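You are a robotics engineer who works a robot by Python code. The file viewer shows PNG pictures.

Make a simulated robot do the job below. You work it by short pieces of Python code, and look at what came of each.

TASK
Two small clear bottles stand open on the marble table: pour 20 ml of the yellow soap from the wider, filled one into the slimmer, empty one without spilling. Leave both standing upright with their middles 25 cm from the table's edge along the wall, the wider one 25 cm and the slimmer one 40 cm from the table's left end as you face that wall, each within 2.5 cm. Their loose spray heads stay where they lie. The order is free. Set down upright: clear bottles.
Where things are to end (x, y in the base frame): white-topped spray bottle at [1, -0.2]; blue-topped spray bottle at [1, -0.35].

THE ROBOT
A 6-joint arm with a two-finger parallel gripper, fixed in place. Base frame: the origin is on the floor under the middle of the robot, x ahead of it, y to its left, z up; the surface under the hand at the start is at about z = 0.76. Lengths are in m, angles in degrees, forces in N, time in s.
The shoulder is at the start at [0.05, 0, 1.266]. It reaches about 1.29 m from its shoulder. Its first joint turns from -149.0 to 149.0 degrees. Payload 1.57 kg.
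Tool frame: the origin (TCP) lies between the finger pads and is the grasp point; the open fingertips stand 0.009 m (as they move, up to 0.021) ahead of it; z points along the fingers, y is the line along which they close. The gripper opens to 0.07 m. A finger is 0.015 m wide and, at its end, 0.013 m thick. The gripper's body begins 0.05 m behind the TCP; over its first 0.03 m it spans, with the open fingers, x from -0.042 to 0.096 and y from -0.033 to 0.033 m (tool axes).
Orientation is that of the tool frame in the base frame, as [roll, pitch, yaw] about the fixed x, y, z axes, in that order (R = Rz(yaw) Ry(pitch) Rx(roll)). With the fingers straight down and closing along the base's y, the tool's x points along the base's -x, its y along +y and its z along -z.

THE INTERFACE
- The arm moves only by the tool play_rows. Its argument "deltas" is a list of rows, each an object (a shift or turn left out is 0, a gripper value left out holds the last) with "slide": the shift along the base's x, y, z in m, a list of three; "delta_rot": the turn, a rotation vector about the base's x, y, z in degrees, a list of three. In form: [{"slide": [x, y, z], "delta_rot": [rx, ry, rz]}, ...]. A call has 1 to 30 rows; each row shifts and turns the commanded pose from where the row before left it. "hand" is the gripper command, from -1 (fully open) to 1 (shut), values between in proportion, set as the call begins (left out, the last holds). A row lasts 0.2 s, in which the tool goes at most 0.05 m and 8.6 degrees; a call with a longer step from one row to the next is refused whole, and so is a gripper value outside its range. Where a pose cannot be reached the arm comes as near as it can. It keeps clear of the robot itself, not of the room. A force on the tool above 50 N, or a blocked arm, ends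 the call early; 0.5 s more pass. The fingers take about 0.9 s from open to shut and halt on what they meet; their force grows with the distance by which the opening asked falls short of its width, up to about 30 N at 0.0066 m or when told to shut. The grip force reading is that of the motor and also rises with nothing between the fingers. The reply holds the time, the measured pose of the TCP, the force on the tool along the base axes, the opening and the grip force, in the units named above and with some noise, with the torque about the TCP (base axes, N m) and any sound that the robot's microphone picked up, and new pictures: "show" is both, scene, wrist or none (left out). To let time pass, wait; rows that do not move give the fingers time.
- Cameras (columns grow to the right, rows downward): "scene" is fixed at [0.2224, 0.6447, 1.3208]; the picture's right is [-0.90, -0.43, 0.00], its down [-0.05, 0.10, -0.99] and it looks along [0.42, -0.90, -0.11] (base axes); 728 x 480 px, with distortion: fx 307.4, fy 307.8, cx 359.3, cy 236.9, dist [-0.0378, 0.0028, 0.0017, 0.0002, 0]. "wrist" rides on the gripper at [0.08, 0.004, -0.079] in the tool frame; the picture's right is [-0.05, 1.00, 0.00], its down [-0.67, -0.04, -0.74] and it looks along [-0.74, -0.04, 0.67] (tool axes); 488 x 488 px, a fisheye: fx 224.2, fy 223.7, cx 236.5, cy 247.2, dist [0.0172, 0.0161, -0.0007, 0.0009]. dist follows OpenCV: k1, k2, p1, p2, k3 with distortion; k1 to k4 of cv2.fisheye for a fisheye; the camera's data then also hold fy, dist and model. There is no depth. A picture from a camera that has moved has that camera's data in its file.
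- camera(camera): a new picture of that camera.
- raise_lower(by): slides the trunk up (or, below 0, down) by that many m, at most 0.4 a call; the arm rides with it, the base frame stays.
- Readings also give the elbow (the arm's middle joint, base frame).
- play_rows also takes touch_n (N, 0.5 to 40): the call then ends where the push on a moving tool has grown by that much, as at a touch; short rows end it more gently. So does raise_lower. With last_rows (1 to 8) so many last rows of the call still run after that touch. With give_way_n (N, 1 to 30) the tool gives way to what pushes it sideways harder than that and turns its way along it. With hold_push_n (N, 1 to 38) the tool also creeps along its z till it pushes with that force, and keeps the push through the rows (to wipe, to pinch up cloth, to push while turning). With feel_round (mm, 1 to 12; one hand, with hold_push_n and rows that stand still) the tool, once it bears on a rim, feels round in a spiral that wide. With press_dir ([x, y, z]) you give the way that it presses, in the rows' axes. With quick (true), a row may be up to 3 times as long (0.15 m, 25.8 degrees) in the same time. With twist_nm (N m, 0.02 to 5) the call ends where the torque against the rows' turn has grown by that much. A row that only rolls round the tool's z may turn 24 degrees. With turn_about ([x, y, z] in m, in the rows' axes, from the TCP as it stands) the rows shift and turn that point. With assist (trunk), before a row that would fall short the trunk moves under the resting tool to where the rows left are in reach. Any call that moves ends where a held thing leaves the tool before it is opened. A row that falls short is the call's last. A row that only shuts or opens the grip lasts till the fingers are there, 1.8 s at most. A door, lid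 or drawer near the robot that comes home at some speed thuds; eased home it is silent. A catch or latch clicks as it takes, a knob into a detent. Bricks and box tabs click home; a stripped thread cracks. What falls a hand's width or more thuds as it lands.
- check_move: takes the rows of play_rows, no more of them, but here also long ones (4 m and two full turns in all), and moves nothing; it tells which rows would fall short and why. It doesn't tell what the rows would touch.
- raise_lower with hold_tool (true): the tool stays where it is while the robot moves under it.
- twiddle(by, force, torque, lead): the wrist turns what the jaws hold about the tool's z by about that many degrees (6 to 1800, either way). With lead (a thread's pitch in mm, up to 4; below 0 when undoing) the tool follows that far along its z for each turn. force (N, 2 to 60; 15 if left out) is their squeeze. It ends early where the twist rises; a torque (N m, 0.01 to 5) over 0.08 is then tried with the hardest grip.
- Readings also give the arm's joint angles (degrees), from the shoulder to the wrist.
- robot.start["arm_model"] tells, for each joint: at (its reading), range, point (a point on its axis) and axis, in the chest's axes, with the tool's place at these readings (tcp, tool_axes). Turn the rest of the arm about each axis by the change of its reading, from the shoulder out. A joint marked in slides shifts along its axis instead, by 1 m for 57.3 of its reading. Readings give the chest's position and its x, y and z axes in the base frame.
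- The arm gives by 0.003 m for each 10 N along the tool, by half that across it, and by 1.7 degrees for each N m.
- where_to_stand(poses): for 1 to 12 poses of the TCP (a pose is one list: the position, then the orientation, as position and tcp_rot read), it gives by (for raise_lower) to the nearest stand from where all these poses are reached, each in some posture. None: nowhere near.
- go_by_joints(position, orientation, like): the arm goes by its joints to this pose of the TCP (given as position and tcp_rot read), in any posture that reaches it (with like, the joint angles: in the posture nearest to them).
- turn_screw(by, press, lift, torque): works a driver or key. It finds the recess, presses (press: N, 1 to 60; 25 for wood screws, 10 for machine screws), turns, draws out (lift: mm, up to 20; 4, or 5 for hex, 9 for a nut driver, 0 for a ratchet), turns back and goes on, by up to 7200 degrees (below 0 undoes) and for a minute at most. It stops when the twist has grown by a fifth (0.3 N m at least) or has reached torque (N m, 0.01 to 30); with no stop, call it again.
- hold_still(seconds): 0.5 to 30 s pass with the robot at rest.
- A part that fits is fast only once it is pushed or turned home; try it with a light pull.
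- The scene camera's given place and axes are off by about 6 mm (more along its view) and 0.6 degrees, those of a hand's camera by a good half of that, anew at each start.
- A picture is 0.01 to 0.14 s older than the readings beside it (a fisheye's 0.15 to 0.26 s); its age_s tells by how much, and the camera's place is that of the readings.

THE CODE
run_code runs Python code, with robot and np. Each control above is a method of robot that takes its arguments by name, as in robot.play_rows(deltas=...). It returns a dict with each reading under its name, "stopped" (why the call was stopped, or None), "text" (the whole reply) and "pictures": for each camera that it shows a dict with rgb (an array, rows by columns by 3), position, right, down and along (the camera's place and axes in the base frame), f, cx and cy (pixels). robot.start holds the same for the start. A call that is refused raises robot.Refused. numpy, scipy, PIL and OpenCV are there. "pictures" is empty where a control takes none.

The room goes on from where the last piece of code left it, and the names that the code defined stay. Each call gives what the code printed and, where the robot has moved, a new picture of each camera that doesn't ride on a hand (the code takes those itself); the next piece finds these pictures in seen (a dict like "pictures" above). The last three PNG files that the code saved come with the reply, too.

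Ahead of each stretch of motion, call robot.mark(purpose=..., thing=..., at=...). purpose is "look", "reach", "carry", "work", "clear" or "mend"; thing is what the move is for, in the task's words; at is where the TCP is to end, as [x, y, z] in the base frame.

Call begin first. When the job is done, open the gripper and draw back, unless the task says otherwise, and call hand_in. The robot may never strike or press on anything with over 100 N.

Request:
begin()

```text
The code runs in /workdir/runs/start0.
t: 0.0
position: [0.6328, -0.2364, 1.0803]
tcp_rot: [-179.9, -0.1, 180.0]
wrist_force: [-0.1, 0.0, -0.3]
moment: [0.0, 0.0, 0.02]
gripper_width: 0.0696
finger_force: 0.1
joint angles: [22.0, 0.0, 4.4, 4.1, 0.0, -90.0, -22.0]
elbow: [0.54, -0.1982, 1.2654]
trunk travel left (down, up): [-0.761, 0.209]
chest position: [0.0005, 0.0, 1.2647]
chest axes: [[1.0, 0.0, -0.0001], [0.0, 1.0, 0.0], [0.0001, 0.0, 1.0]]
at 0 s; pictures: scene
```

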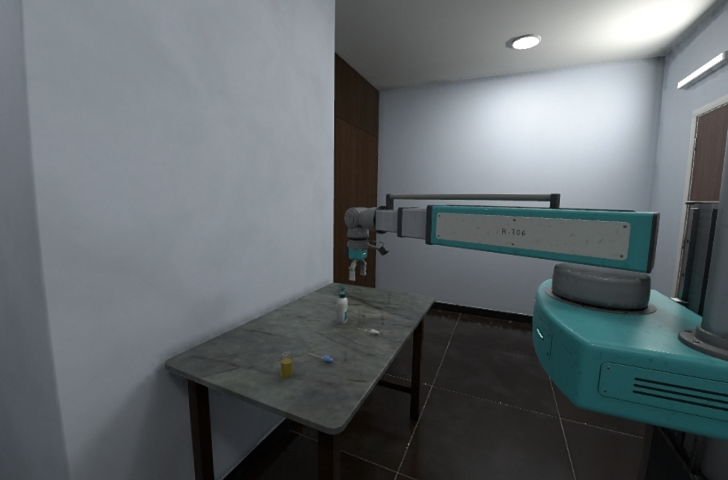

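```python
from PIL import Image
import cv2
print({k:v for k,v in robot.start.items() if k not in('pictures',)})
s=robot.camera(camera='scene'); w=robot.camera(camera='wrist')
S=s['pictures']['scene']; W=w['pictures']['wrist']
print({k:v for k,v in S.items() if k!='rgb'}); print({k:v for k,v in W.items() if k!='rgb'})
def crop(P,box,z,name):
    im=Image.fromarray(P['rgb'][box[1]:box[3],box[0]:box[2]]); im=im.resize((im.width*z,im.height*z),Image.BICUBIC); im.save(name)
crop(S,(160,260,440,440),4,'a.png')
crop(W,(0,0,488,488),2,'b.png')
```

```text
{'stopped': None, 'text': 't: 0.0\nposition: [0.6328, -0.2364, 1.0803]\ntcp_rot: [-179.9, -0.1, 180.0]\nwrist_force: [-0.1, 0.0, -0.3]\nmoment: [0.0, 0.0, 0.02]\ngripper_width: 0.0696\nfinger_force: 0.1\njoint angles: [22.0, 0.0, 4.4, 4.1, 0.0, -90.0, -22.0]\nelbow: [0.54, -0.1982, 1.2654]\ntrunk travel left (down, up): [-0.761, 0.209]\nchest position: [0.0005, 0.0, 1.2647]\nchest axes: [[1.0, 0.0, -0.0001], [0.0, 1.0, 0.0], [0.0001, 0.0, 1.0]]', 't': 0.0, 'position': [0.6328, -0.2364, 1.0803], 'tcp_rot': [-179.9, -0.1, 180.0], 'wrist_force': [-0.1, 0.0, -0.3], 'moment': [0.0, 0.0, 0.02], 'gripper_width': 0.0696, 'finger_force': 0.1, 'joint angles': [22.0, 0.0, 4.4, 4.1, 0.0, -90.0, -22.0], 'elbow': [0.54, -0.1982, 1.2654], 'trunk travel left (down, up)': [-0.761, 0.209], 'chest position': [0.0005, 0.0, 1.2647], 'chest axes': [[1.0, 0.0, -0.0001], [0.0, 1.0, 0.0], [0.0001, 0.0, 1.0]], 'arm_model': {'at': [22.04, 0.01, 4.37, 4.13, 0.0, -90.0, -22.05], 'range': [[-147.0, 147.0], [0.0, 0.0], [0.0, 18.0], [0.0, 18.0], [-164.0, 164.0], [-115.0, 115.0], [-172.0, 172.0]], 'point': [[0.0499, 0.0, -0.1098], [0.0499, 0.0, 0.0002], [0.4542, -0.1637, 0.0002], [0.5396, -0.1983, 0.0002], [0.5396, -0.1983, 0.0002], [0.6323, -0.2358, 0.0002],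 [0.6323, -0.2358, -0.0648]], 'axis': [[0.0001, 0.0, -1.0], [0.0, 0.0, 0.0], [0.9269, -0.3753, 0.0001], [0.9269, -0.3753, 0.0001], [0.9269, -0.3753, 0.0001], [-0.3753, -0.9269, 0.0], [0.0001, 0.0, -1.0]], 'slides': [False, False, True, True, False, False, False], 'tcp': [0.6323, -0.2358, -0.1859], 'tool_axes': [[-1.0, 0.0, -0.0001], [0.0, 1.0, 0.0], [0.0001, 0.0, -1.0]]}}
{'position': array([0.2224, 0.6447, 1.3208]), 'right': array([-0.9048, -0.4258,  0.    ]), 'down': array([-0.0466,  0.0991, -0.994 ]), 'along': array([ 0.4232, -0.8994, -0.1095]), 'f': 307.4, 'cx': 359.3, 'cy': 236.9, 'fy': 307.8, 'dist': array([-0.0378,  0.0028,  0.0017,  0.0002,  0.    ]), 'model': 'radial', 'age_s': 0.123}
{'position': array([ 0.5518, -0.2329,  1.1601]), 'right': array([5.360e-02, 9.986e-01, 2.000e-04]), 'down': array([ 0.6667, -0.0359,  0.7445]), 'along': array([ 0.7434, -0.0397, -0.6676]), 'f': 224.2, 'cx': 236.5, 'cy': 247.2, 'fy': 223.7, 'dist': array([ 0.0172,  0.0161, -0.0007,  0.0009]), 'model': 'fisheye', 'age_s': 0.176}
at 0 s; pictures: a.png, b.png
```

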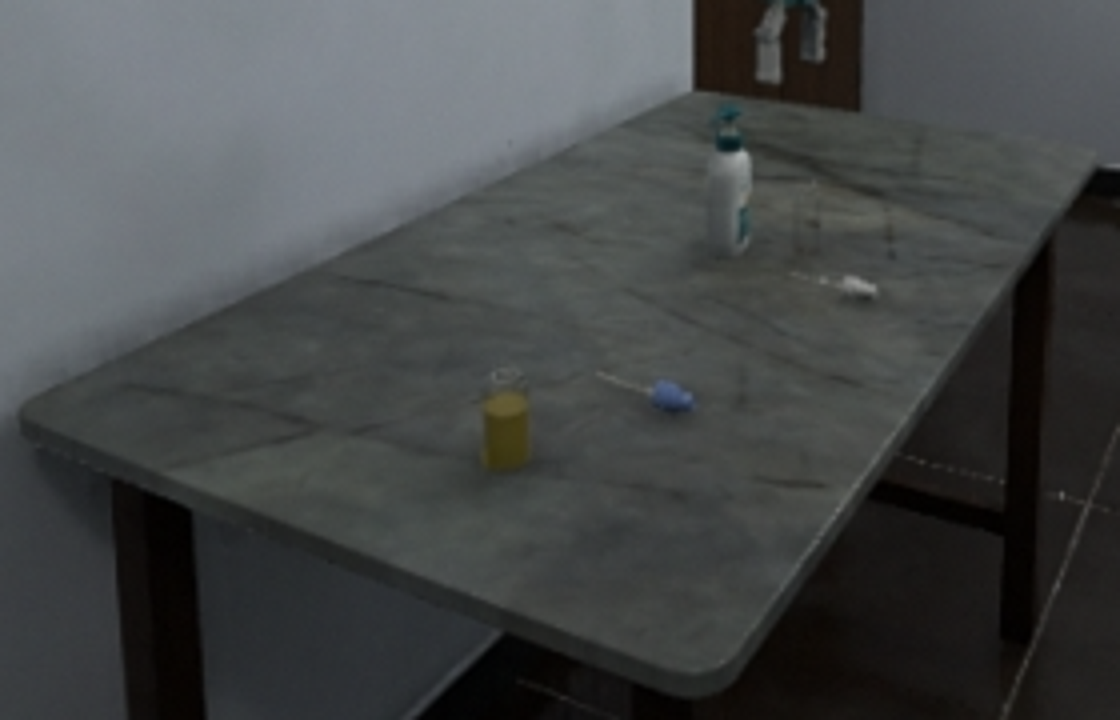

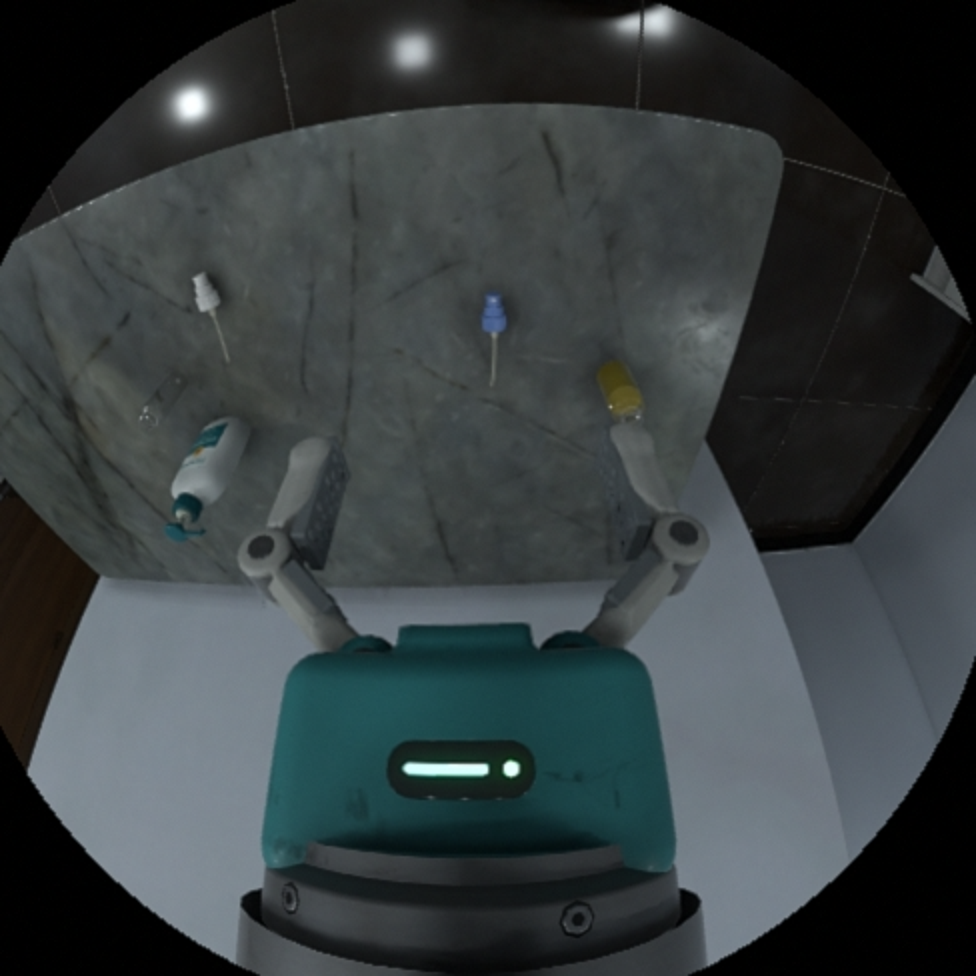

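```python
def ray(P,u,v):
    K=np.array([[P['f'],0,P['cx']],[0,P['fy'],P['cy']],[0,0,1.]])
    p=np.array([[[u,v]]],float)
    if P['model']=='fisheye':
        x=(u-P['cx'])/P['f']; y=(v-P['cy'])/P['fy']; rd=np.hypot(x,y); th=rd; k=P['dist']
        for i in range(20): th=rd/(1+k[0]*th**2+k[1]*th**4+k[2]*th**6+k[3]*th**8)
        d=np.array([x/rd*np.sin(th),y/rd*np.sin(th),np.cos(th)])
    else:
        q=cv2.undistortPoints(p,K,np.array(P['dist']))[0,0]; d=np.array([q[0],q[1],1.])
    d=d[0]*P['right']+d[1]*P['down']+d[2]*P['along']
    return d/np.linalg.norm(d)
def proj(P,X):
    X=np.atleast_2d(np.array(X,float))-P['position']
    c=np.stack([X@P['right'],X@P['down'],X@P['along']],1)
    if P['model']=='fisheye':
        r=np.hypot(c[:,0],c[:,1]); th=np.arctan2(r,c[:,2]); k=P['dist']
        td=th*(1+k[0]*th**2+k[1]*th**4+k[2]*th**6+k[3]*th**8)
        o=np.stack([P['cx']+P['f']*td*c[:,0]/r,P['cy']+P['fy']*td*c[:,1]/r],1)
    else:
        K=np.array([[P['f'],0,P['cx']],[0,P['fy'],P['cy']],[0,0,1.]])
        o=cv2.projectPoints(c,np.zeros(3),np.zeros(3),K,np.array(P['dist']))[0][:,0]
    return o
def onz(P,u,v,z=0.76):
    d=ray(P,u,v); return P['position']+d*(z-P['position'][2])/d[2]
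def tri(obs):
    A=np.zeros((3,3));b=np.zeros(3)
    for P,u,v in obs:
        d=ray(P,u,v);M=np.eye(3)-np.outer(d,d);A+=M;b+=M@P['position']
    X=np.linalg.solve(A,b); return X,[np.round(proj(P,X)[0]-[u,v],1) for P,u,v in obs]
def avg(cam,n=10):
    ps=[robot.camera(camera=cam)['pictures'][cam] for i in range(n)]
    P=dict(ps[-1]); P['rgbf']=np.mean([p['rgb'].astype(float) for p in ps],0); P['rgb']=P['rgbf'].round().astype(np.uint8)
    for k in('position','right','down','along'): P[k]=np.mean([p[k] for p in ps],0)
    return P
from PIL import ImageDraw
def zoom(P,box,z,name,stretch=True,pts=None,grid=10):
    a=P.get('rgbf',P['rgb'])[box[1]:box[3],box[0]:box[2]].astype(np.float32)
    if stretch:
        lo,hi=np.percentile(a,0.3),np.percentile(a,99.8); a=(a-lo)/(hi-lo)*255
    a=cv2.resize(a,None,fx=z,fy=z,interpolation=cv2.INTER_CUBIC).clip(0,255).astype(np.uint8)
    im=Image.fromarray(a); d=ImageDraw.Draw(im)
    for u in range((box[0]//grid+1)*grid,box[2],grid):
        x=(u-box[0]+.5)*z; d.line([x,0,x,8],fill='red'); d.text((x+2,8),str(u),fill='red')
    for v in range((box[1]//grid+1)*grid,box[3],grid):
        y=(v-box[1]+.5)*z; d.line([0,y,8,y],fill='red'); d.text((10,y-5),str(v),fill='red')
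    if pts is not None:
        for u,v in pts:
            x=(u-box[0]+.5)*z;y=(v-box[1]+.5)*z; d.ellipse([x-1,y-1,x+1,y+1],fill=(255,0,255))
    im.save(name)
S0=avg('scene',16); W0=avg('wrist',16)
zoom(S0,(266,342,310,386),20,'a.png',grid=5); zoom(S0,(330,280,390,340),16,'b.png',grid=5); zoom(W0,(55,170,135,280),9,'c.png')
print(robot.camera(camera='scene')['t'] if 't' in s else s.keys())
```

```text
dict_keys(['stopped', 'text', 'taken', 'pictures'])
at 0 s; pictures: a.png, b.png, c.png
```

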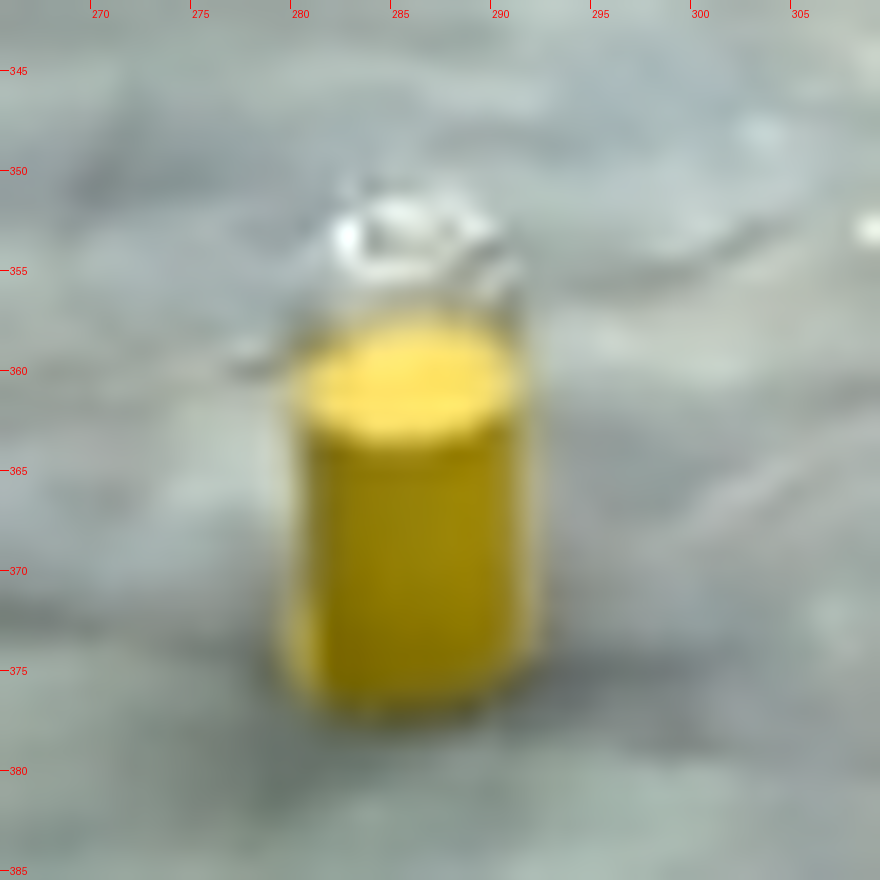

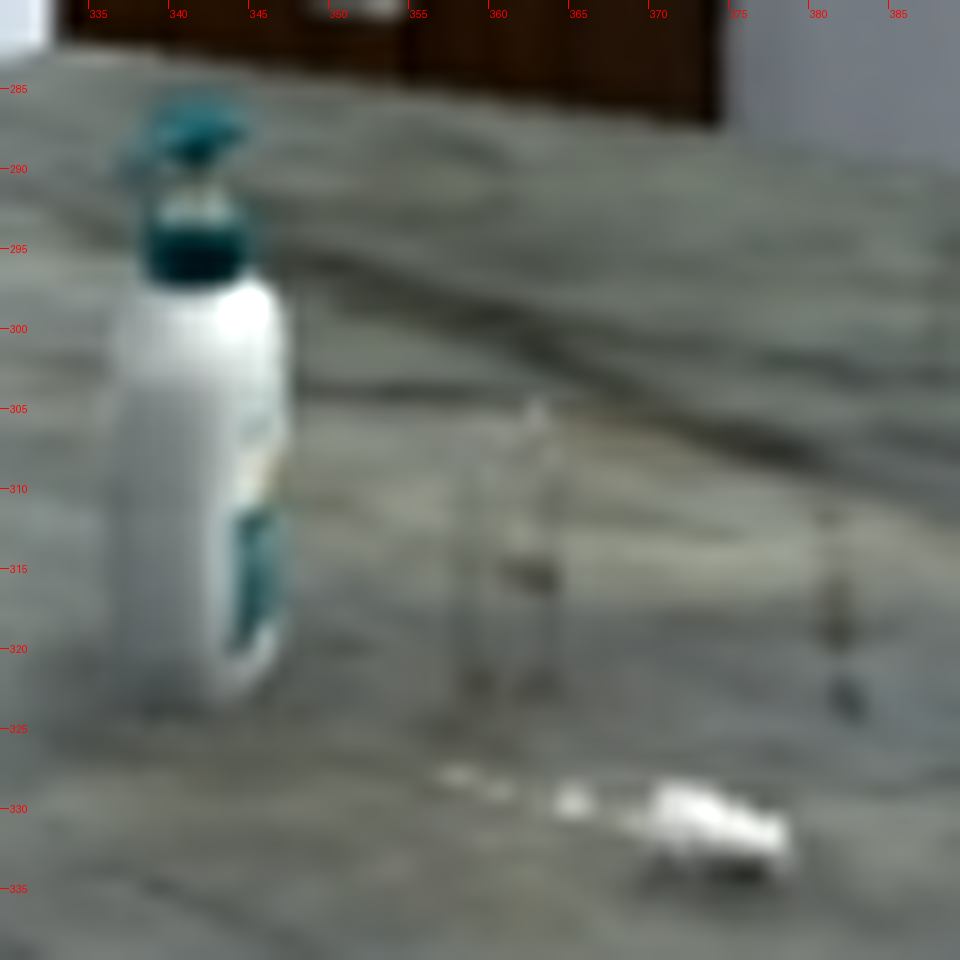

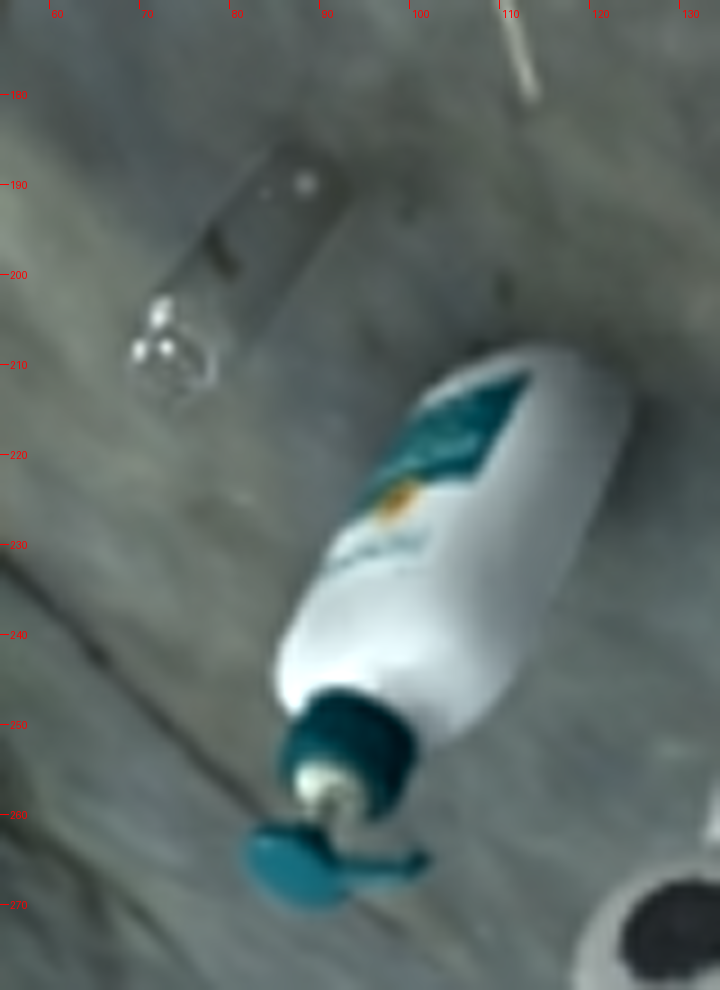

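```python
np.set_printoptions(precision=4,suppress=True)
zoom(W0,(288,172,336,222),18,'a.png',grid=5)
print('slim mouth',tri([(S0,361.5,305.5),(W0,73.8,210)]))
print('slim base',tri([(S0,361.2,322.5),(W0,88.5,190)]), onz(S0,361.2,322.5),onz(W0,88.5,190))
print('pump top',tri([(S0,341.7,287.2),(W0,87.3,265.8)]))
print('wide base',onz(S0,286,374.3),onz(W0,306.5,188))
print('wide liquid',tri([(S0,285.8,360.5),(W0,312.5,200)]))
print('blue head',tri([(S0,327,359),(W0,247,160)]))
print('white head',tri([(S0,373.5,330.7),(W0,103.3,149)]))
for n,u,v in [('wall far',333,283),('wall',260,316.5),('wall',175,358),('left end',180,369),('left end',250,398),('left',320,427),('front',350,418),('front',400,348),('front',432,301)]:
    print(n,onz(S0,u,v))
for n,u,v in [('wall',60,289),('wall',200,293),('wall',290,290),('left',390,100),('left',355,218),('front',100,76),('front',250,52),('front',350,60)]:
    print(n,onz(W0,u,v))
```

```text
slim mouth (array([ 0.7667, -0.5609,  0.8655]), [array([2.5, 0.8]), array([3. , 4.8])])
slim base (array([ 0.7751, -0.5759,  0.7808]), [array([2.4, 0.6]), array([2.6, 4. ])]) [ 0.8097 -0.6246  0.76  ] [ 0.775  -0.5964  0.76  ]
pump top (array([ 0.8649, -0.5549,  0.9328]), [array([2.1, 2. ]), array([1.5, 6.1])])
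wide base [ 0.8471 -0.1136  0.76  ] [ 0.8144 -0.096   0.76  ]
wide liquid (array([ 0.8193, -0.0939,  0.8164]), [array([2.7, 2.4]), array([1.3, 5.6])])
blue head (array([ 0.745 , -0.2211,  0.7815]), [array([2.2, 1.2]), array([1.4, 4.3])])
white head (array([ 0.6789, -0.4815,  0.7983]), [array([1.9, 0.2]), array([2.4, 3.3])])
wall far [ 1.2938 -1.1958  0.76  ]
wall [ 1.2976 -0.4766  0.76  ]
wall [ 1.2813 -0.0187  0.76  ]
left end [1.1935 0.0221 0.76  ]
left end [0.8613 0.0334 0.76  ]
left [0.6148 0.0443 0.76  ]
front [ 0.5614 -0.018   0.76  ]
front [ 0.564  -0.4542  0.76  ]
front [ 0.5743 -1.0888  0.76  ]
wall [ 1.2402 -1.0774  0.76  ]
wall [ 1.235  -0.3997  0.76  ]
wall [ 1.2341 -0.0802  0.76  ]
left [0.6055 0.0479 0.76  ]
left [0.9023 0.05   0.76  ]
front [ 0.5427 -0.4678  0.76  ]
front [ 0.5467 -0.2117  0.76  ]
front [ 0.5475 -0.0463  0.76  ]
at 0 s; pictures: a.png
```

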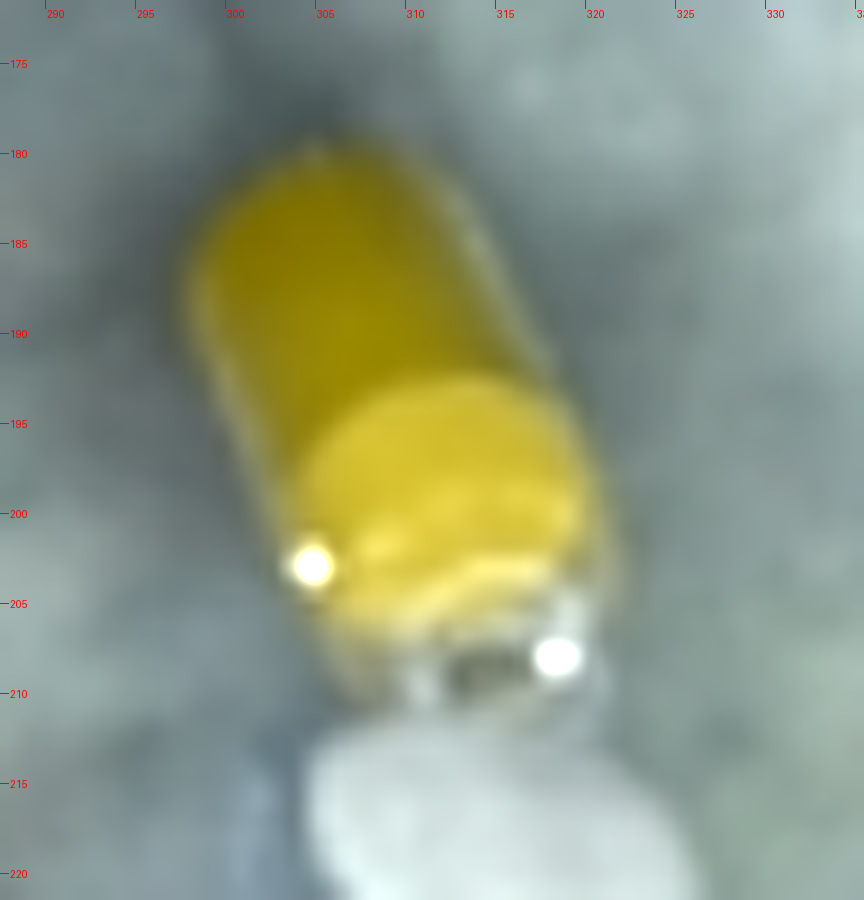

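```python
from scipy.spatial.transform import Rotation as Rot, Slerp
rad=np.radians
def Rtool(psi,p):
    h=np.array([np.cos(rad(psi)),np.sin(rad(psi)),0]);Z=np.array([0,0,1.])
    z=h*np.cos(rad(p))-Z*np.sin(rad(p)); x=h*np.sin(rad(p))+Z*np.cos(rad(p))
    return np.stack([x,np.cross(z,x),z],1)
def ik(pos,R):
    wc=np.array(pos)-0.1861*R[:,2]; d=wc[:2]-[0.05,0]; r=np.hypot(*d); yaw=np.arctan2(d[1],d[0])
    Rl=Rot.from_euler('z',-yaw).as_matrix()@R
    # Rl = Rx(j5) Ry(-(j6+90)) Rz(-j7) R0
    R0=np.diag([-1,1,-1.])
    z=Rl[:,2]; j6=-np.arccos(z[0]); j5=np.arctan2(z[1],-z[2])
    M=(Rot.from_euler('x',j5)*Rot.from_euler('y',-(j6+np.pi/2))).as_matrix().T@Rl@R0.T
    j7=-np.arctan2(M[1,0],M[0,0])
    return np.round([-np.degrees(yaw),r,wc[2],np.degrees(j5),np.degrees(j6),np.degrees(j7)],3)
def Rof(r): return Rot.from_euler('xyz',r['tcp_rot'],degrees=True).as_matrix()
print(ik(robot.start['position'],Rof(robot.start)))
print(robot.check_move(deltas=[{'slide':[0,0,-0.05]}]*5)['text'])
def tiltR(dirdeg,th):
    d=np.array([np.cos(rad(dirdeg)),np.sin(rad(dirdeg)),0]); return Rot.from_rotvec(np.cross([0,0,1],d)*rad(th)).as_matrix()
for psi in (-45,-30,0,15,30):
  for phi in (-90,-60,-45,60,90):
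    out=[]
    for th in (0,30,60,75,90):
        T=tiltR(psi+phi,th); pos=np.array([1,-0.35,0.865])-T@[0,0,0.045]
        out.append(ik(pos,T@Rtool(psi,30))[3:].round(0).tolist())
    print(psi,phi,out)
```

```text
[ 22.04    0.629   1.266  -0.13  -90.055 -22.04 ]
would fall short: row 1, 2, 3, 4, 5 (row 1: the arm can't take that pose from this posture; short by 0.05 m and 0.0 degrees; the last pose is in reach with the trunk moved by -0.25 m; with assist the robot looks for a place from which the rows are in reach)
-45 -90 [[-40.0, -41.0, -132.0], [-23.0, -28.0, -121.0], [-1.0, -14.0, -116.0], [20.0, -8.0, -123.0], [90.0, -4.0, 180.0]]
-45 -60 [[-40.0, -41.0, -132.0], [-7.0, -41.0, -135.0], [25.0, -44.0, -139.0], [41.0, -46.0, -140.0], [55.0, -49.0, -139.0]]
-45 -45 [[-40.0, -41.0, -132.0], [-6.0, -48.0, -140.0], [24.0, -59.0, -142.0], [37.0, -65.0, -141.0], [49.0, -70.0, -137.0]]
-45 60 [[-40.0, -41.0, -132.0], [-42.0, -61.0, -153.0], [-51.0, -81.0, -172.0], [-57.0, -89.0, 178.0], [-64.0, -96.0, 167.0]]
-45 90 [[-40.0, -41.0, -132.0], [-57.0, -52.0, -146.0], [-73.0, -59.0, -162.0], [-82.0, -61.0, -171.0], [-90.0, -62.0, 180.0]]
-30 -90 [[-19.0, -32.0, -158.0], [12.0, -26.0, -160.0], [50.0, -23.0, -169.0], [70.0, -22.0, -174.0], [90.0, -22.0, -180.0]]
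-30 -60 [[-19.0, -32.0, -158.0], [13.0, -42.0, -162.0], [38.0, -53.0, -159.0], [50.0, -58.0, -155.0], [61.0, -63.0, -150.0]]
-30 -45 [[-19.0, -32.0, -158.0], [10.0, -49.0, -163.0], [32.0, -66.0, -159.0], [42.0, -75.0, -154.0], [52.0, -83.0, -148.0]]
-30 60 [[-19.0, -32.0, -158.0], [-33.0, -51.0, -169.0], [-48.0, -68.0, 177.0], [-56.0, -76.0, 169.0], [-64.0, -82.0, 160.0]]
-30 90 [[-19.0, -32.0, -158.0], [-46.0, -38.0, -161.0], [-68.0, -43.0, -170.0], [-79.0, -44.0, -175.0], [-90.0, -45.0, 180.0]]
0 -90 [[35.0, -38.0, 138.0], [54.0, -48.0, 150.0], [72.0, -54.0, 164.0], [81.0, -56.0, 172.0], [90.0, -57.0, 180.0]]
0 -60 [[35.0, -38.0, 138.0], [40.0, -58.0, 157.0], [50.0, -77.0, 175.0], [57.0, -85.0, -176.0], [64.0, -92.0, -165.0]]
0 -45 [[35.0, -38.0, 138.0], [33.0, -62.0, 158.0], [38.0, -85.0, 174.0], [43.0, -97.0, -177.0], [50.0, -107.0, -167.0]]
0 60 [[35.0, -38.0, 138.0], [1.0, -41.0, 144.0], [-30.0, -46.0, 146.0], [-44.0, -50.0, 145.0], [-57.0, -53.0, 143.0]]
0 90 [[35.0, -38.0, 138.0], [13.0, -26.0, 132.0], [-19.0, -15.0, 137.0], [-47.0, -11.0, 151.0], [-90.0, -9.0, 180.0]]
15 -90 [[49.0, -49.0, 120.0], [61.0, -62.0, 139.0], [75.0, -70.0, 159.0], [82.0, -73.0, 169.0], [90.0, -74.0, 180.0]]
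15 -60 [[49.0, -49.0, 120.0], [46.0, -69.0, 143.0], [51.0, -89.0, 165.0], [56.0, -98.0, 176.0], [63.0, -106.0, -172.0]]
15 -45 [[49.0, -49.0, 120.0], [39.0, -71.0, 143.0], [38.0, -95.0, 162.0], [41.0, -107.0, 171.0], [46.0, -118.0, -177.0]]
15 60 [[49.0, -49.0, 120.0], [20.0, -44.0, 118.0], [-12.0, -40.0, 122.0], [-30.0, -39.0, 125.0], [-47.0, -39.0, 128.0]]
15 90 [[49.0, -49.0, 120.0], [40.0, -35.0, 101.0], [40.0, -19.0, 75.0], [52.0, -12.0, 50.0], [90.0, -9.0, 0.0]]
30 -90 [[56.0, -63.0, 107.0], [64.0, -76.0, 130.0], [75.0, -86.0, 154.0], [83.0, -89.0, 167.0], [90.0, -90.0, -180.0]]
30 -60 [[56.0, -63.0, 107.0], [49.0, -81.0, 132.0], [50.0, -101.0, 155.0], [54.0, -110.0, 167.0], [60.0, -118.0, -179.0]]
30 -45 [[56.0, -63.0, 107.0], [42.0, -82.0, 131.0], [36.0, -104.0, 150.0], [37.0, -116.0, 159.0], [40.0, -127.0, 170.0]]
30 60 [[56.0, -63.0, 107.0], [34.0, -52.0, 98.0], [9.0, -39.0, 95.0], [-7.0, -33.0, 97.0], [-26.0, -29.0, 102.0]]
30 90 [[56.0, -63.0, 107.0], [54.0, -47.0, 83.0], [63.0, -33.0, 50.0], [74.0, -28.0, 27.0], [90.0, -26.0, 0.0]]
at 0 s; pictures: scene
```

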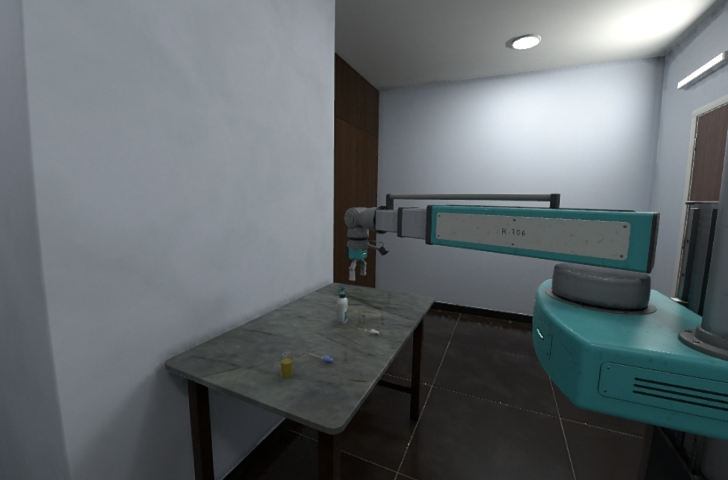

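```python
zoom(S0,(330,185,460,295),8,'a.png',pts=proj(S0,[[0.6328,-0.2364,1.0803],[0.6328,-0.2364,1.2654],[0.6328,-0.2364+.04,1.071],[0.6328,-0.2364-.04,1.071],W0['position']]))
zoom(W0,(100,190,380,400),4,'b.png',grid=20)
```

```text
at 0 s; pictures: a.png, b.png
```

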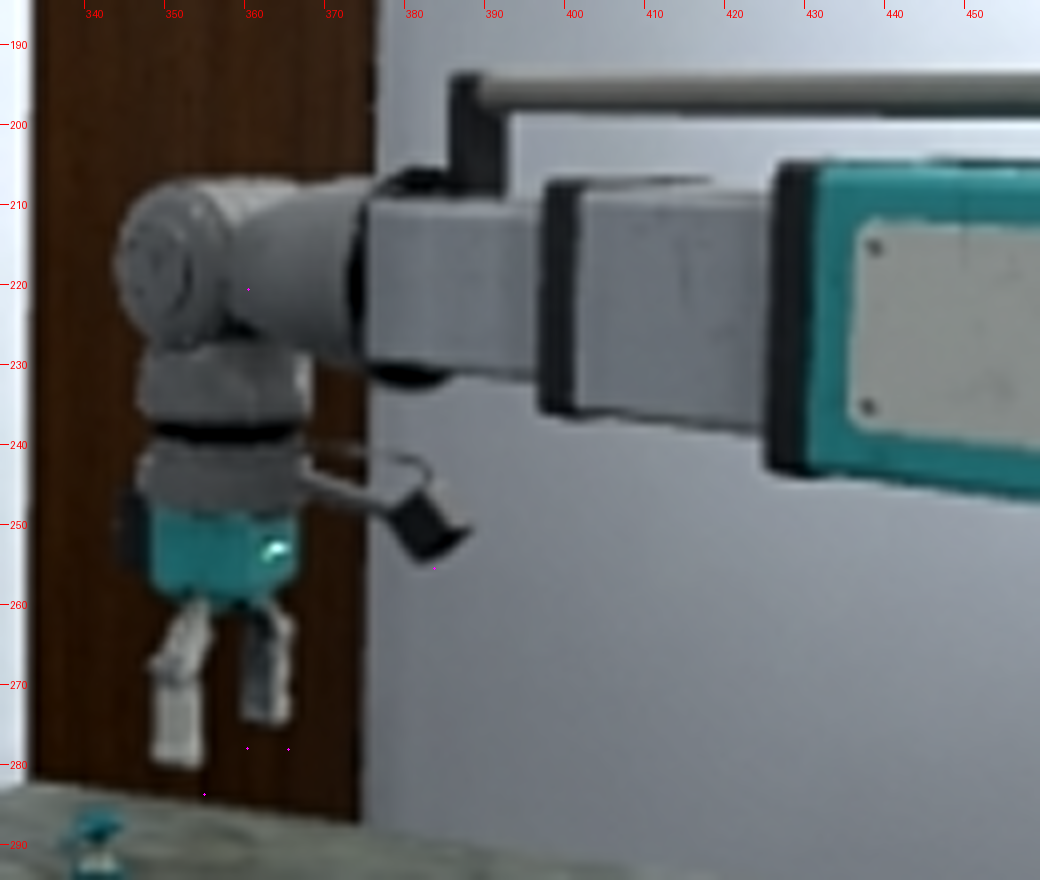

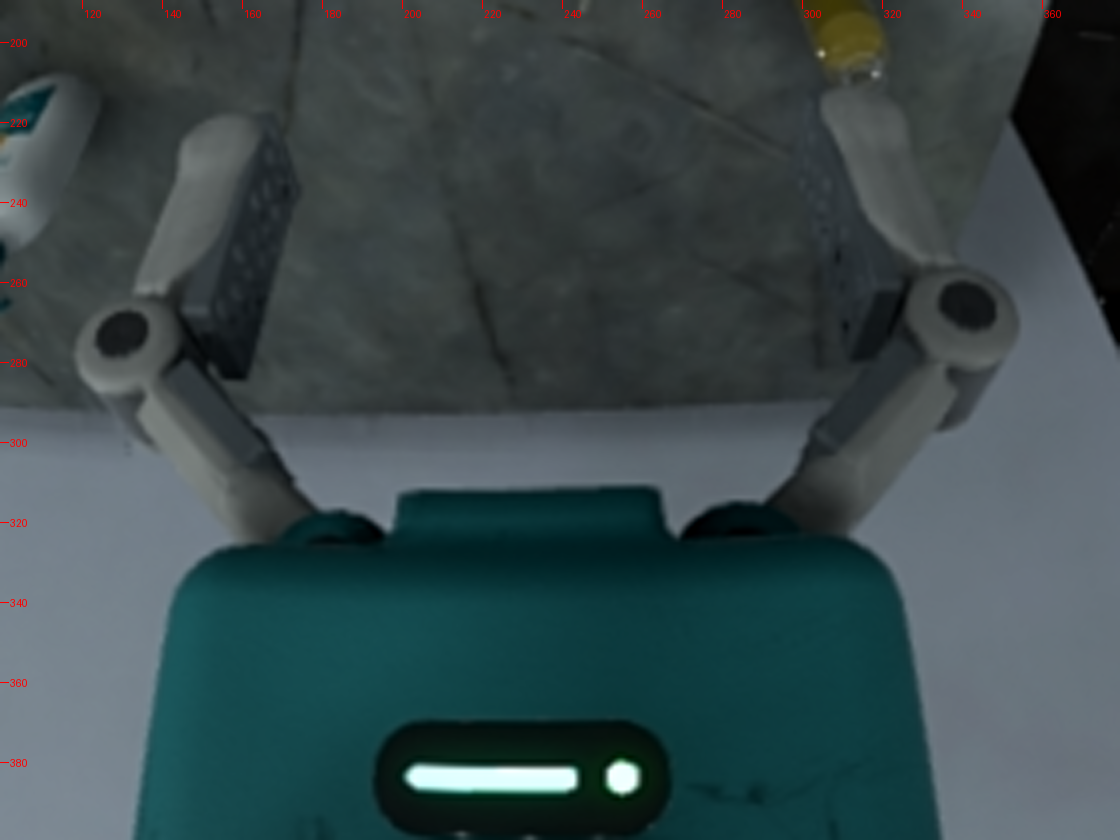

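```python
L=0.1861
def ikf(pos,R):
    wc=np.array(pos)-L*R[:,2]; d=wc[:2]-[0.05,0]; r=np.hypot(*d); yaw=np.arctan2(d[1],d[0])
    Rl=Rot.from_euler('z',-yaw).as_matrix()@R; R0=np.diag([-1,1,-1.])
    z=Rl[:,2]; j6=-np.arccos(z[0]); j5=np.arctan2(z[1],-z[2])
    M=(Rot.from_euler('x',j5)*Rot.from_euler('y',-(j6+np.pi/2))).as_matrix().T@Rl@R0.T
    return np.array([-np.degrees(yaw),r,wc[2],np.degrees(j5),np.degrees(j6),-np.degrees(np.arctan2(M[1,0],M[0,0]))])
def fk(q):
    yaw=-rad(q[0]); wc=np.array([0.05+q[1]*np.cos(yaw),q[1]*np.sin(yaw),q[2]])
    R=(Rot.from_euler('z',yaw)*Rot.from_euler('x',rad(q[3]))*Rot.from_euler('y',-rad(q[4]+90))*Rot.from_euler('z',-rad(q[5]))).as_matrix()@np.diag([-1,1,-1.])
    return wc+L*R[:,2],R
def rows_of(poses):
    return [{'slide':(b[0]-a[0]).tolist(),'delta_rot':Rot.from_matrix(b[1]@a[1].T).as_rotvec(degrees=True).tolist()} for a,b in zip(poses[:-1],poses[1:])]
def ease(n):
    t=np.linspace(0,1,n+1); return t*t*(3-2*t)
def hv(psi): return np.array([np.cos(rad(psi)),np.sin(rad(psi)),0])
def mx(rows): return max(np.linalg.norm(r['slide']) for r in rows),max(np.linalg.norm(r['delta_rot']) for r in rows)
PITCH=28
q0=ikf(robot.start['position'],np.diag([-1,1,-1.]))
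slim=np.array([0.775,-0.596,0.76+0.048]); PS=-52
q1=ikf(slim-0.07*hv(PS),Rtool(PS,PITCH)); print(q0,q1); zg=q1[2]; q1[2]=q0[2]
rows=rows_of([fk(q0+(q1-q0)*s) for s in ease(30)]); print(mx(rows))
print(robot.check_move(deltas=rows)['text'])
for dz in (0.002,0.005,0.01,0.02): print(dz,robot.check_move(deltas=[{'slide':[0,0,-dz]}])['text'])
print([robot.camera(camera='wrist')['pictures']['wrist']['position'] for i in range(4)])
```

```text
[ 22.0789   0.6289   1.2664   0.     -90.     -22.0789] [  35.3111    0.7117    0.8954  -28.3734  -32.247  -147.4378]
(np.float64(0.017503055755008292), np.float64(7.14089246791518))
every row is in reach
0.002 every row is in reach
0.005 would fall short: row 1 (row 1: the arm can't take that pose from this posture; short by 0.005 m and 0.0 degrees; no clear posture reaches the last pose from here; with assist the robot looks for a place from which the rows are in reach)
0.01 would fall short: row 1 (row 1: the arm can't take that pose from this posture; short by 0.01 m and 0.0 degrees; no clear posture reaches the last pose from here; with assist the robot looks for a place from which the rows are in reach)
0.02 would fall short: row 1 (row 1: the arm can't take that pose from this posture; short by 0.02 m and 0.0 degrees; no clear posture reaches the last pose from here; with assist the robot looks for a place from which the rows are in reach)
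[array([ 0.5518, -0.2329,  1.1601]), array([ 0.5518, -0.2329,  1.1601]), array([ 0.5518, -0.2329,  1.1601]), array([ 0.5518, -0.2329,  1.1601])]
at 0 s; pictures: scene
```

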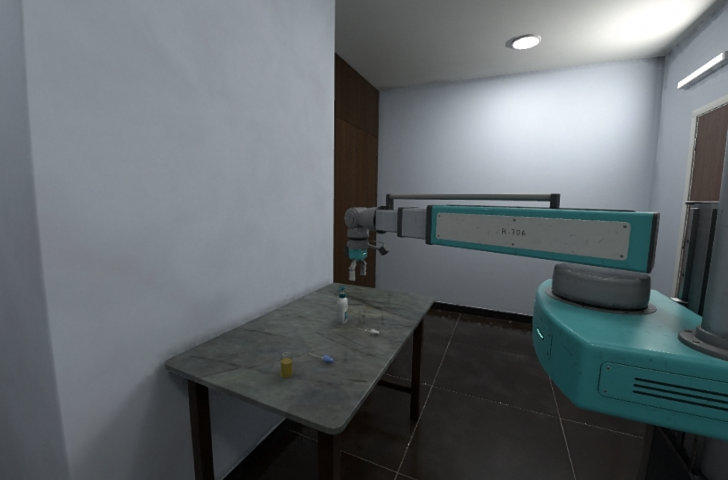

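```python
robot.mark(purpose='reach',thing='slimmer empty bottle',at=slim.tolist())
r=robot.play_rows(deltas=rows); print(r['text'])
def view(r,n=10):
    P=avg('wrist',n); P['r']={k:v for k,v in r.items() if k!='pictures'}; return P
W0['r']={k:v for k,v in robot.start.items() if k!='pictures'}
W1=view(r); print(fk(q1)[0],Rot.from_matrix(fk(q1)[1]).as_euler('xyz',degrees=True))
print([(p['position'],p['along']) for p in [robot.camera(camera='wrist')['pictures']['wrist'] for i in range(4)]])
r=robot.raise_lower(by=-0.25); print(r['text'])
W2=view(r)
zoom(W1,(0,0,488,488),2,'a.png',grid=50);zoom(W2,(0,0,488,488),2,'b.png',grid=50)
```

```text
t: 6.3
position: [0.7325, -0.5391, 1.178]
tcp_rot: [-179.6, -61.8, -52.4]
wrist_force: [0.2, 0.2, 0.9]
moment: [0.02, 0.01, -0.01]
gripper_width: 0.0696
finger_force: 0.0
joint angles: [35.3, 0.0, 6.7, 6.5, -28.4, -32.4, -147.2]
elbow: [0.548, -0.3544, 1.2693]
joints allow a turn about the tool's z of: [320.0, -20.0]
trunk travel left (down, up): [-0.761, 0.209]
chest position: [0.0005, -0.0002, 1.2649]
chest axes: [[1.0, 0.0, -0.0001], [0.0, 1.0, 0.0001], [0.0001, -0.0001, 1.0]]
[ 0.7319 -0.5408  1.179 ] [-180.  -62.  -52.]
[(array([ 0.7097, -0.5194,  1.287 ]), array([ 0.179 , -0.16  , -0.9707])), (array([ 0.7097, -0.5194,  1.287 ]), array([ 0.179 , -0.16  , -0.9707])), (array([ 0.7097, -0.5194,  1.287 ]), array([ 0.179 , -0.16  , -0.9707])), (array([ 0.7097, -0.5194,  1.287 ]), array([ 0.179 , -0.16  , -0.9707]))]
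t: 9.8
position: [0.7313, -0.5406, 0.9301]
tcp_rot: [-179.5, -61.8, -52.5]
wrist_force: [-0.3, 0.5, -0.3]
moment: [0.03, 0.0, 0.03]
gripper_width: 0.0696
finger_force: 0.1
joint angles: [35.3, 0.0, 6.7, 6.5, -28.3, -32.4, -147.2]
elbow: [0.5466, -0.3528, 1.0153]
trunk travel left (down, up): [-0.511, 0.459]
chest position: [0.001, 0.0005, 1.0166]
chest axes: [[1.0, 0.0, -0.0001], [0.0, 1.0, 0.0], [0.0001, 0.0, 1.0]]
at 10 s; pictures: scene, a.png, b.png
```

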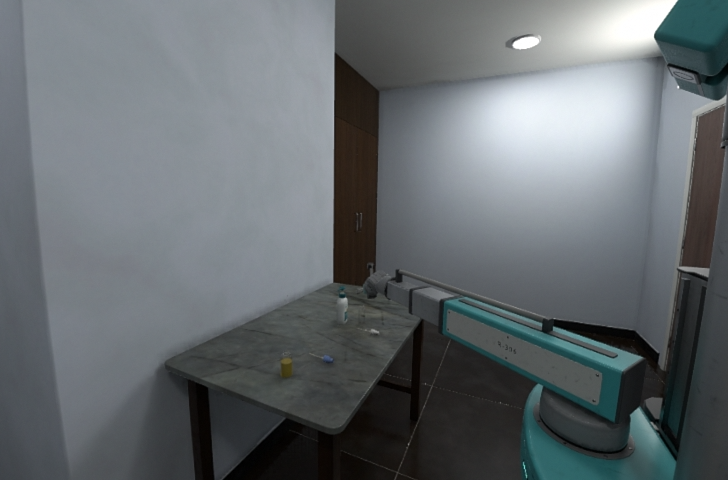

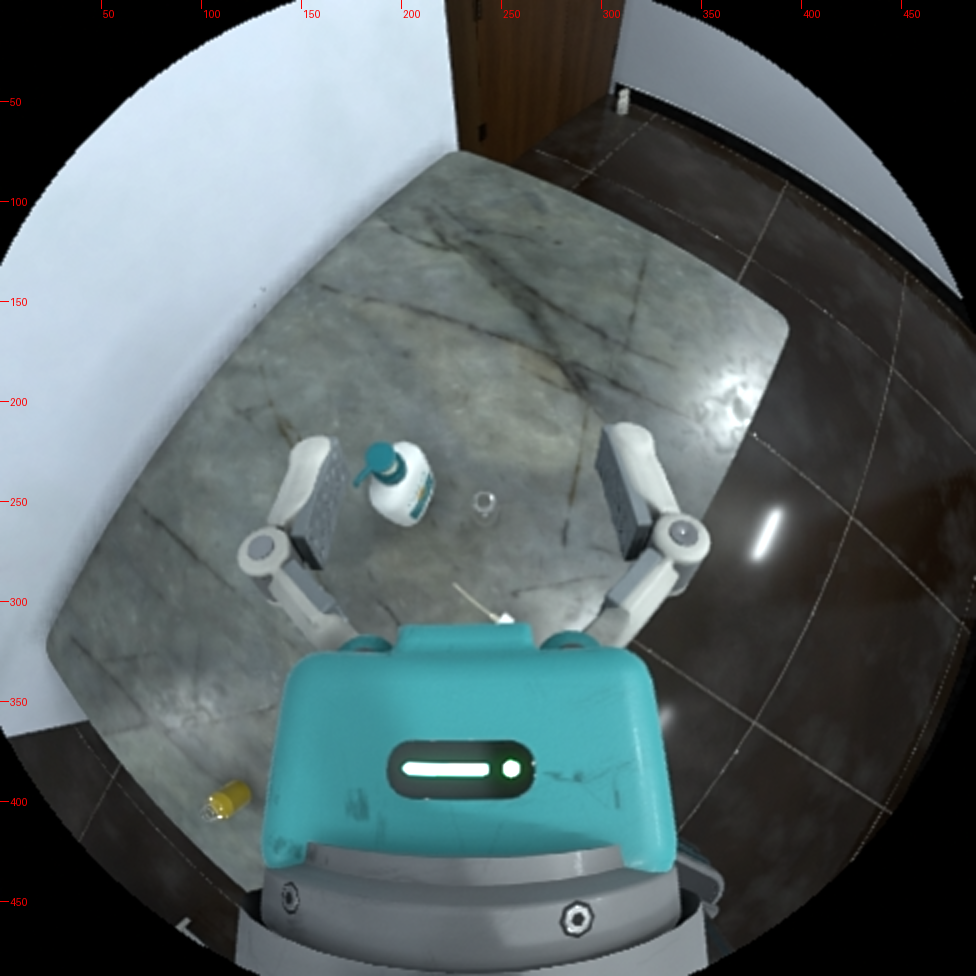

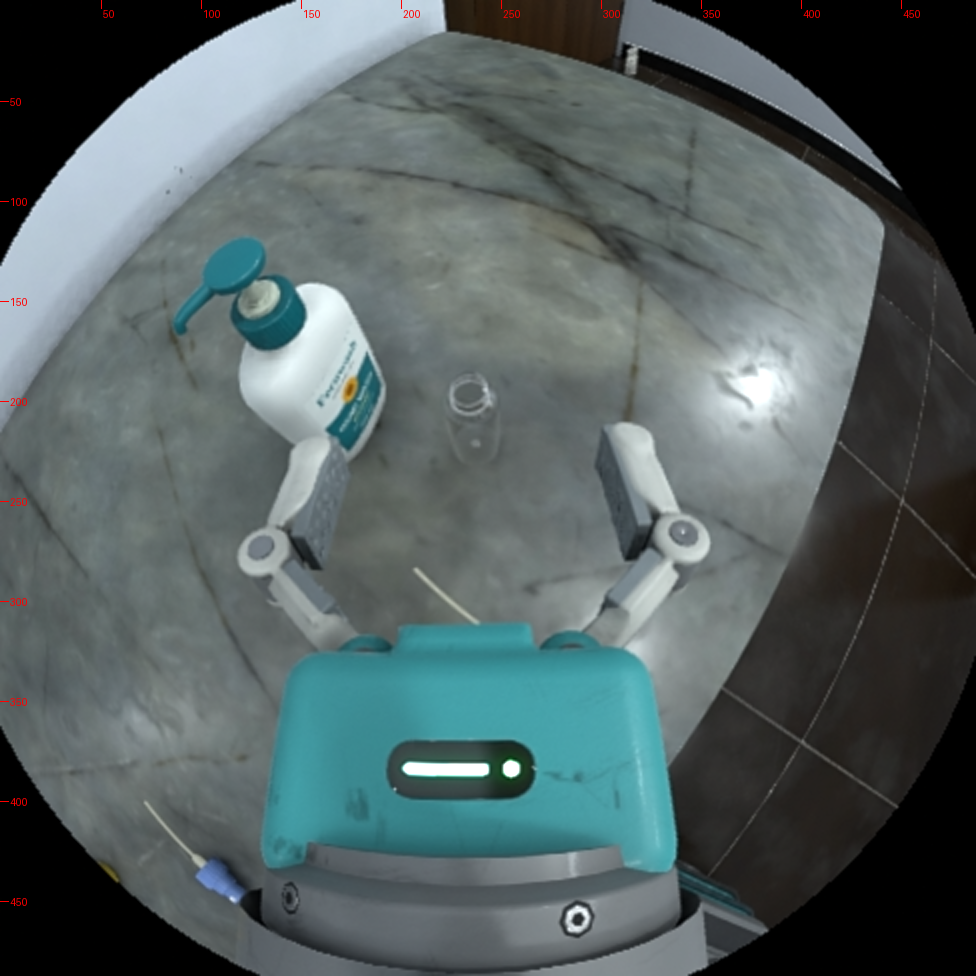

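```python
zoom(W2,(210,178,262,240),16,'a.png',grid=5)
print('tube tip',tri([(W0,113.8,180.3),(W1,227,291.5),(W2,207.3,284)]))
print('mouth',tri([(W0,73.8,210),(W1,241.5,250),(W2,234,196)]))
print('pump',tri([(W0,87.3,265.8),(W1,190,228.3),(W2,117,132.5)]))
# mask of gripper
mask=np.ones((488,488),np.uint8)
for poly in ([(140,212),(180,212),(180,290),(195,306),(270,306),(293,290),(293,206),(332,206),(360,262),(358,285),(325,325),(345,420),(365,440),(365,488),(112,488),(125,420),(138,330),(148,320),(114,282),(116,262)],):
    cv2.fillPoly(mask,[np.array(poly)],0)
yy,xx=np.mgrid[:488,:488]; mask[np.hypot(xx-236.5,yy-247.2)>255]=0
def ortho(P,x0,x1,y0,y1,res=0.002,z=0.76):
    X,Y=np.meshgrid(np.arange(x0,x1,res),np.arange(y0,y1,res),indexing='ij')
    uv=proj(P,np.stack([X.ravel(),Y.ravel(),np.full(X.size,z)],1)).reshape(*X.shape,2).astype(np.float32)
    im=cv2.remap(P['rgbf'].astype(np.float32),uv[...,0],uv[...,1],cv2.INTER_CUBIC)
    m=cv2.remap(mask if P['model']=='fisheye' else np.ones((480,728),np.uint8),uv[...,0],uv[...,1],cv2.INTER_NEAREST)
    return im,m,uv
O=[ortho(P,0.5,1.3,-1.2,0.1) for P in (W0,W1,W2)]
Image.fromarray(np.vstack([(o[0]*o[1][...,None]*1.4).clip(0,255) for o in O]).astype(np.uint8)).save('b.png')
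```

```text
tube tip (array([ 0.7588, -0.5071,  0.7702]), [array([0.8, 1. ]), array([0.5, 0.5]), array([ 1.4, -0.5])])
mouth (array([ 0.7796, -0.5958,  0.8329]), [array([1.1, 1. ]), array([0.8, 0.4]), array([ 1.7, -0.5])])
pump (array([ 0.8616, -0.5594,  0.9222]), [array([0.9, 1.1]), array([1. , 0.7]), array([ 1.7, -1. ])])
at 10 s; pictures: a.png, b.png
```

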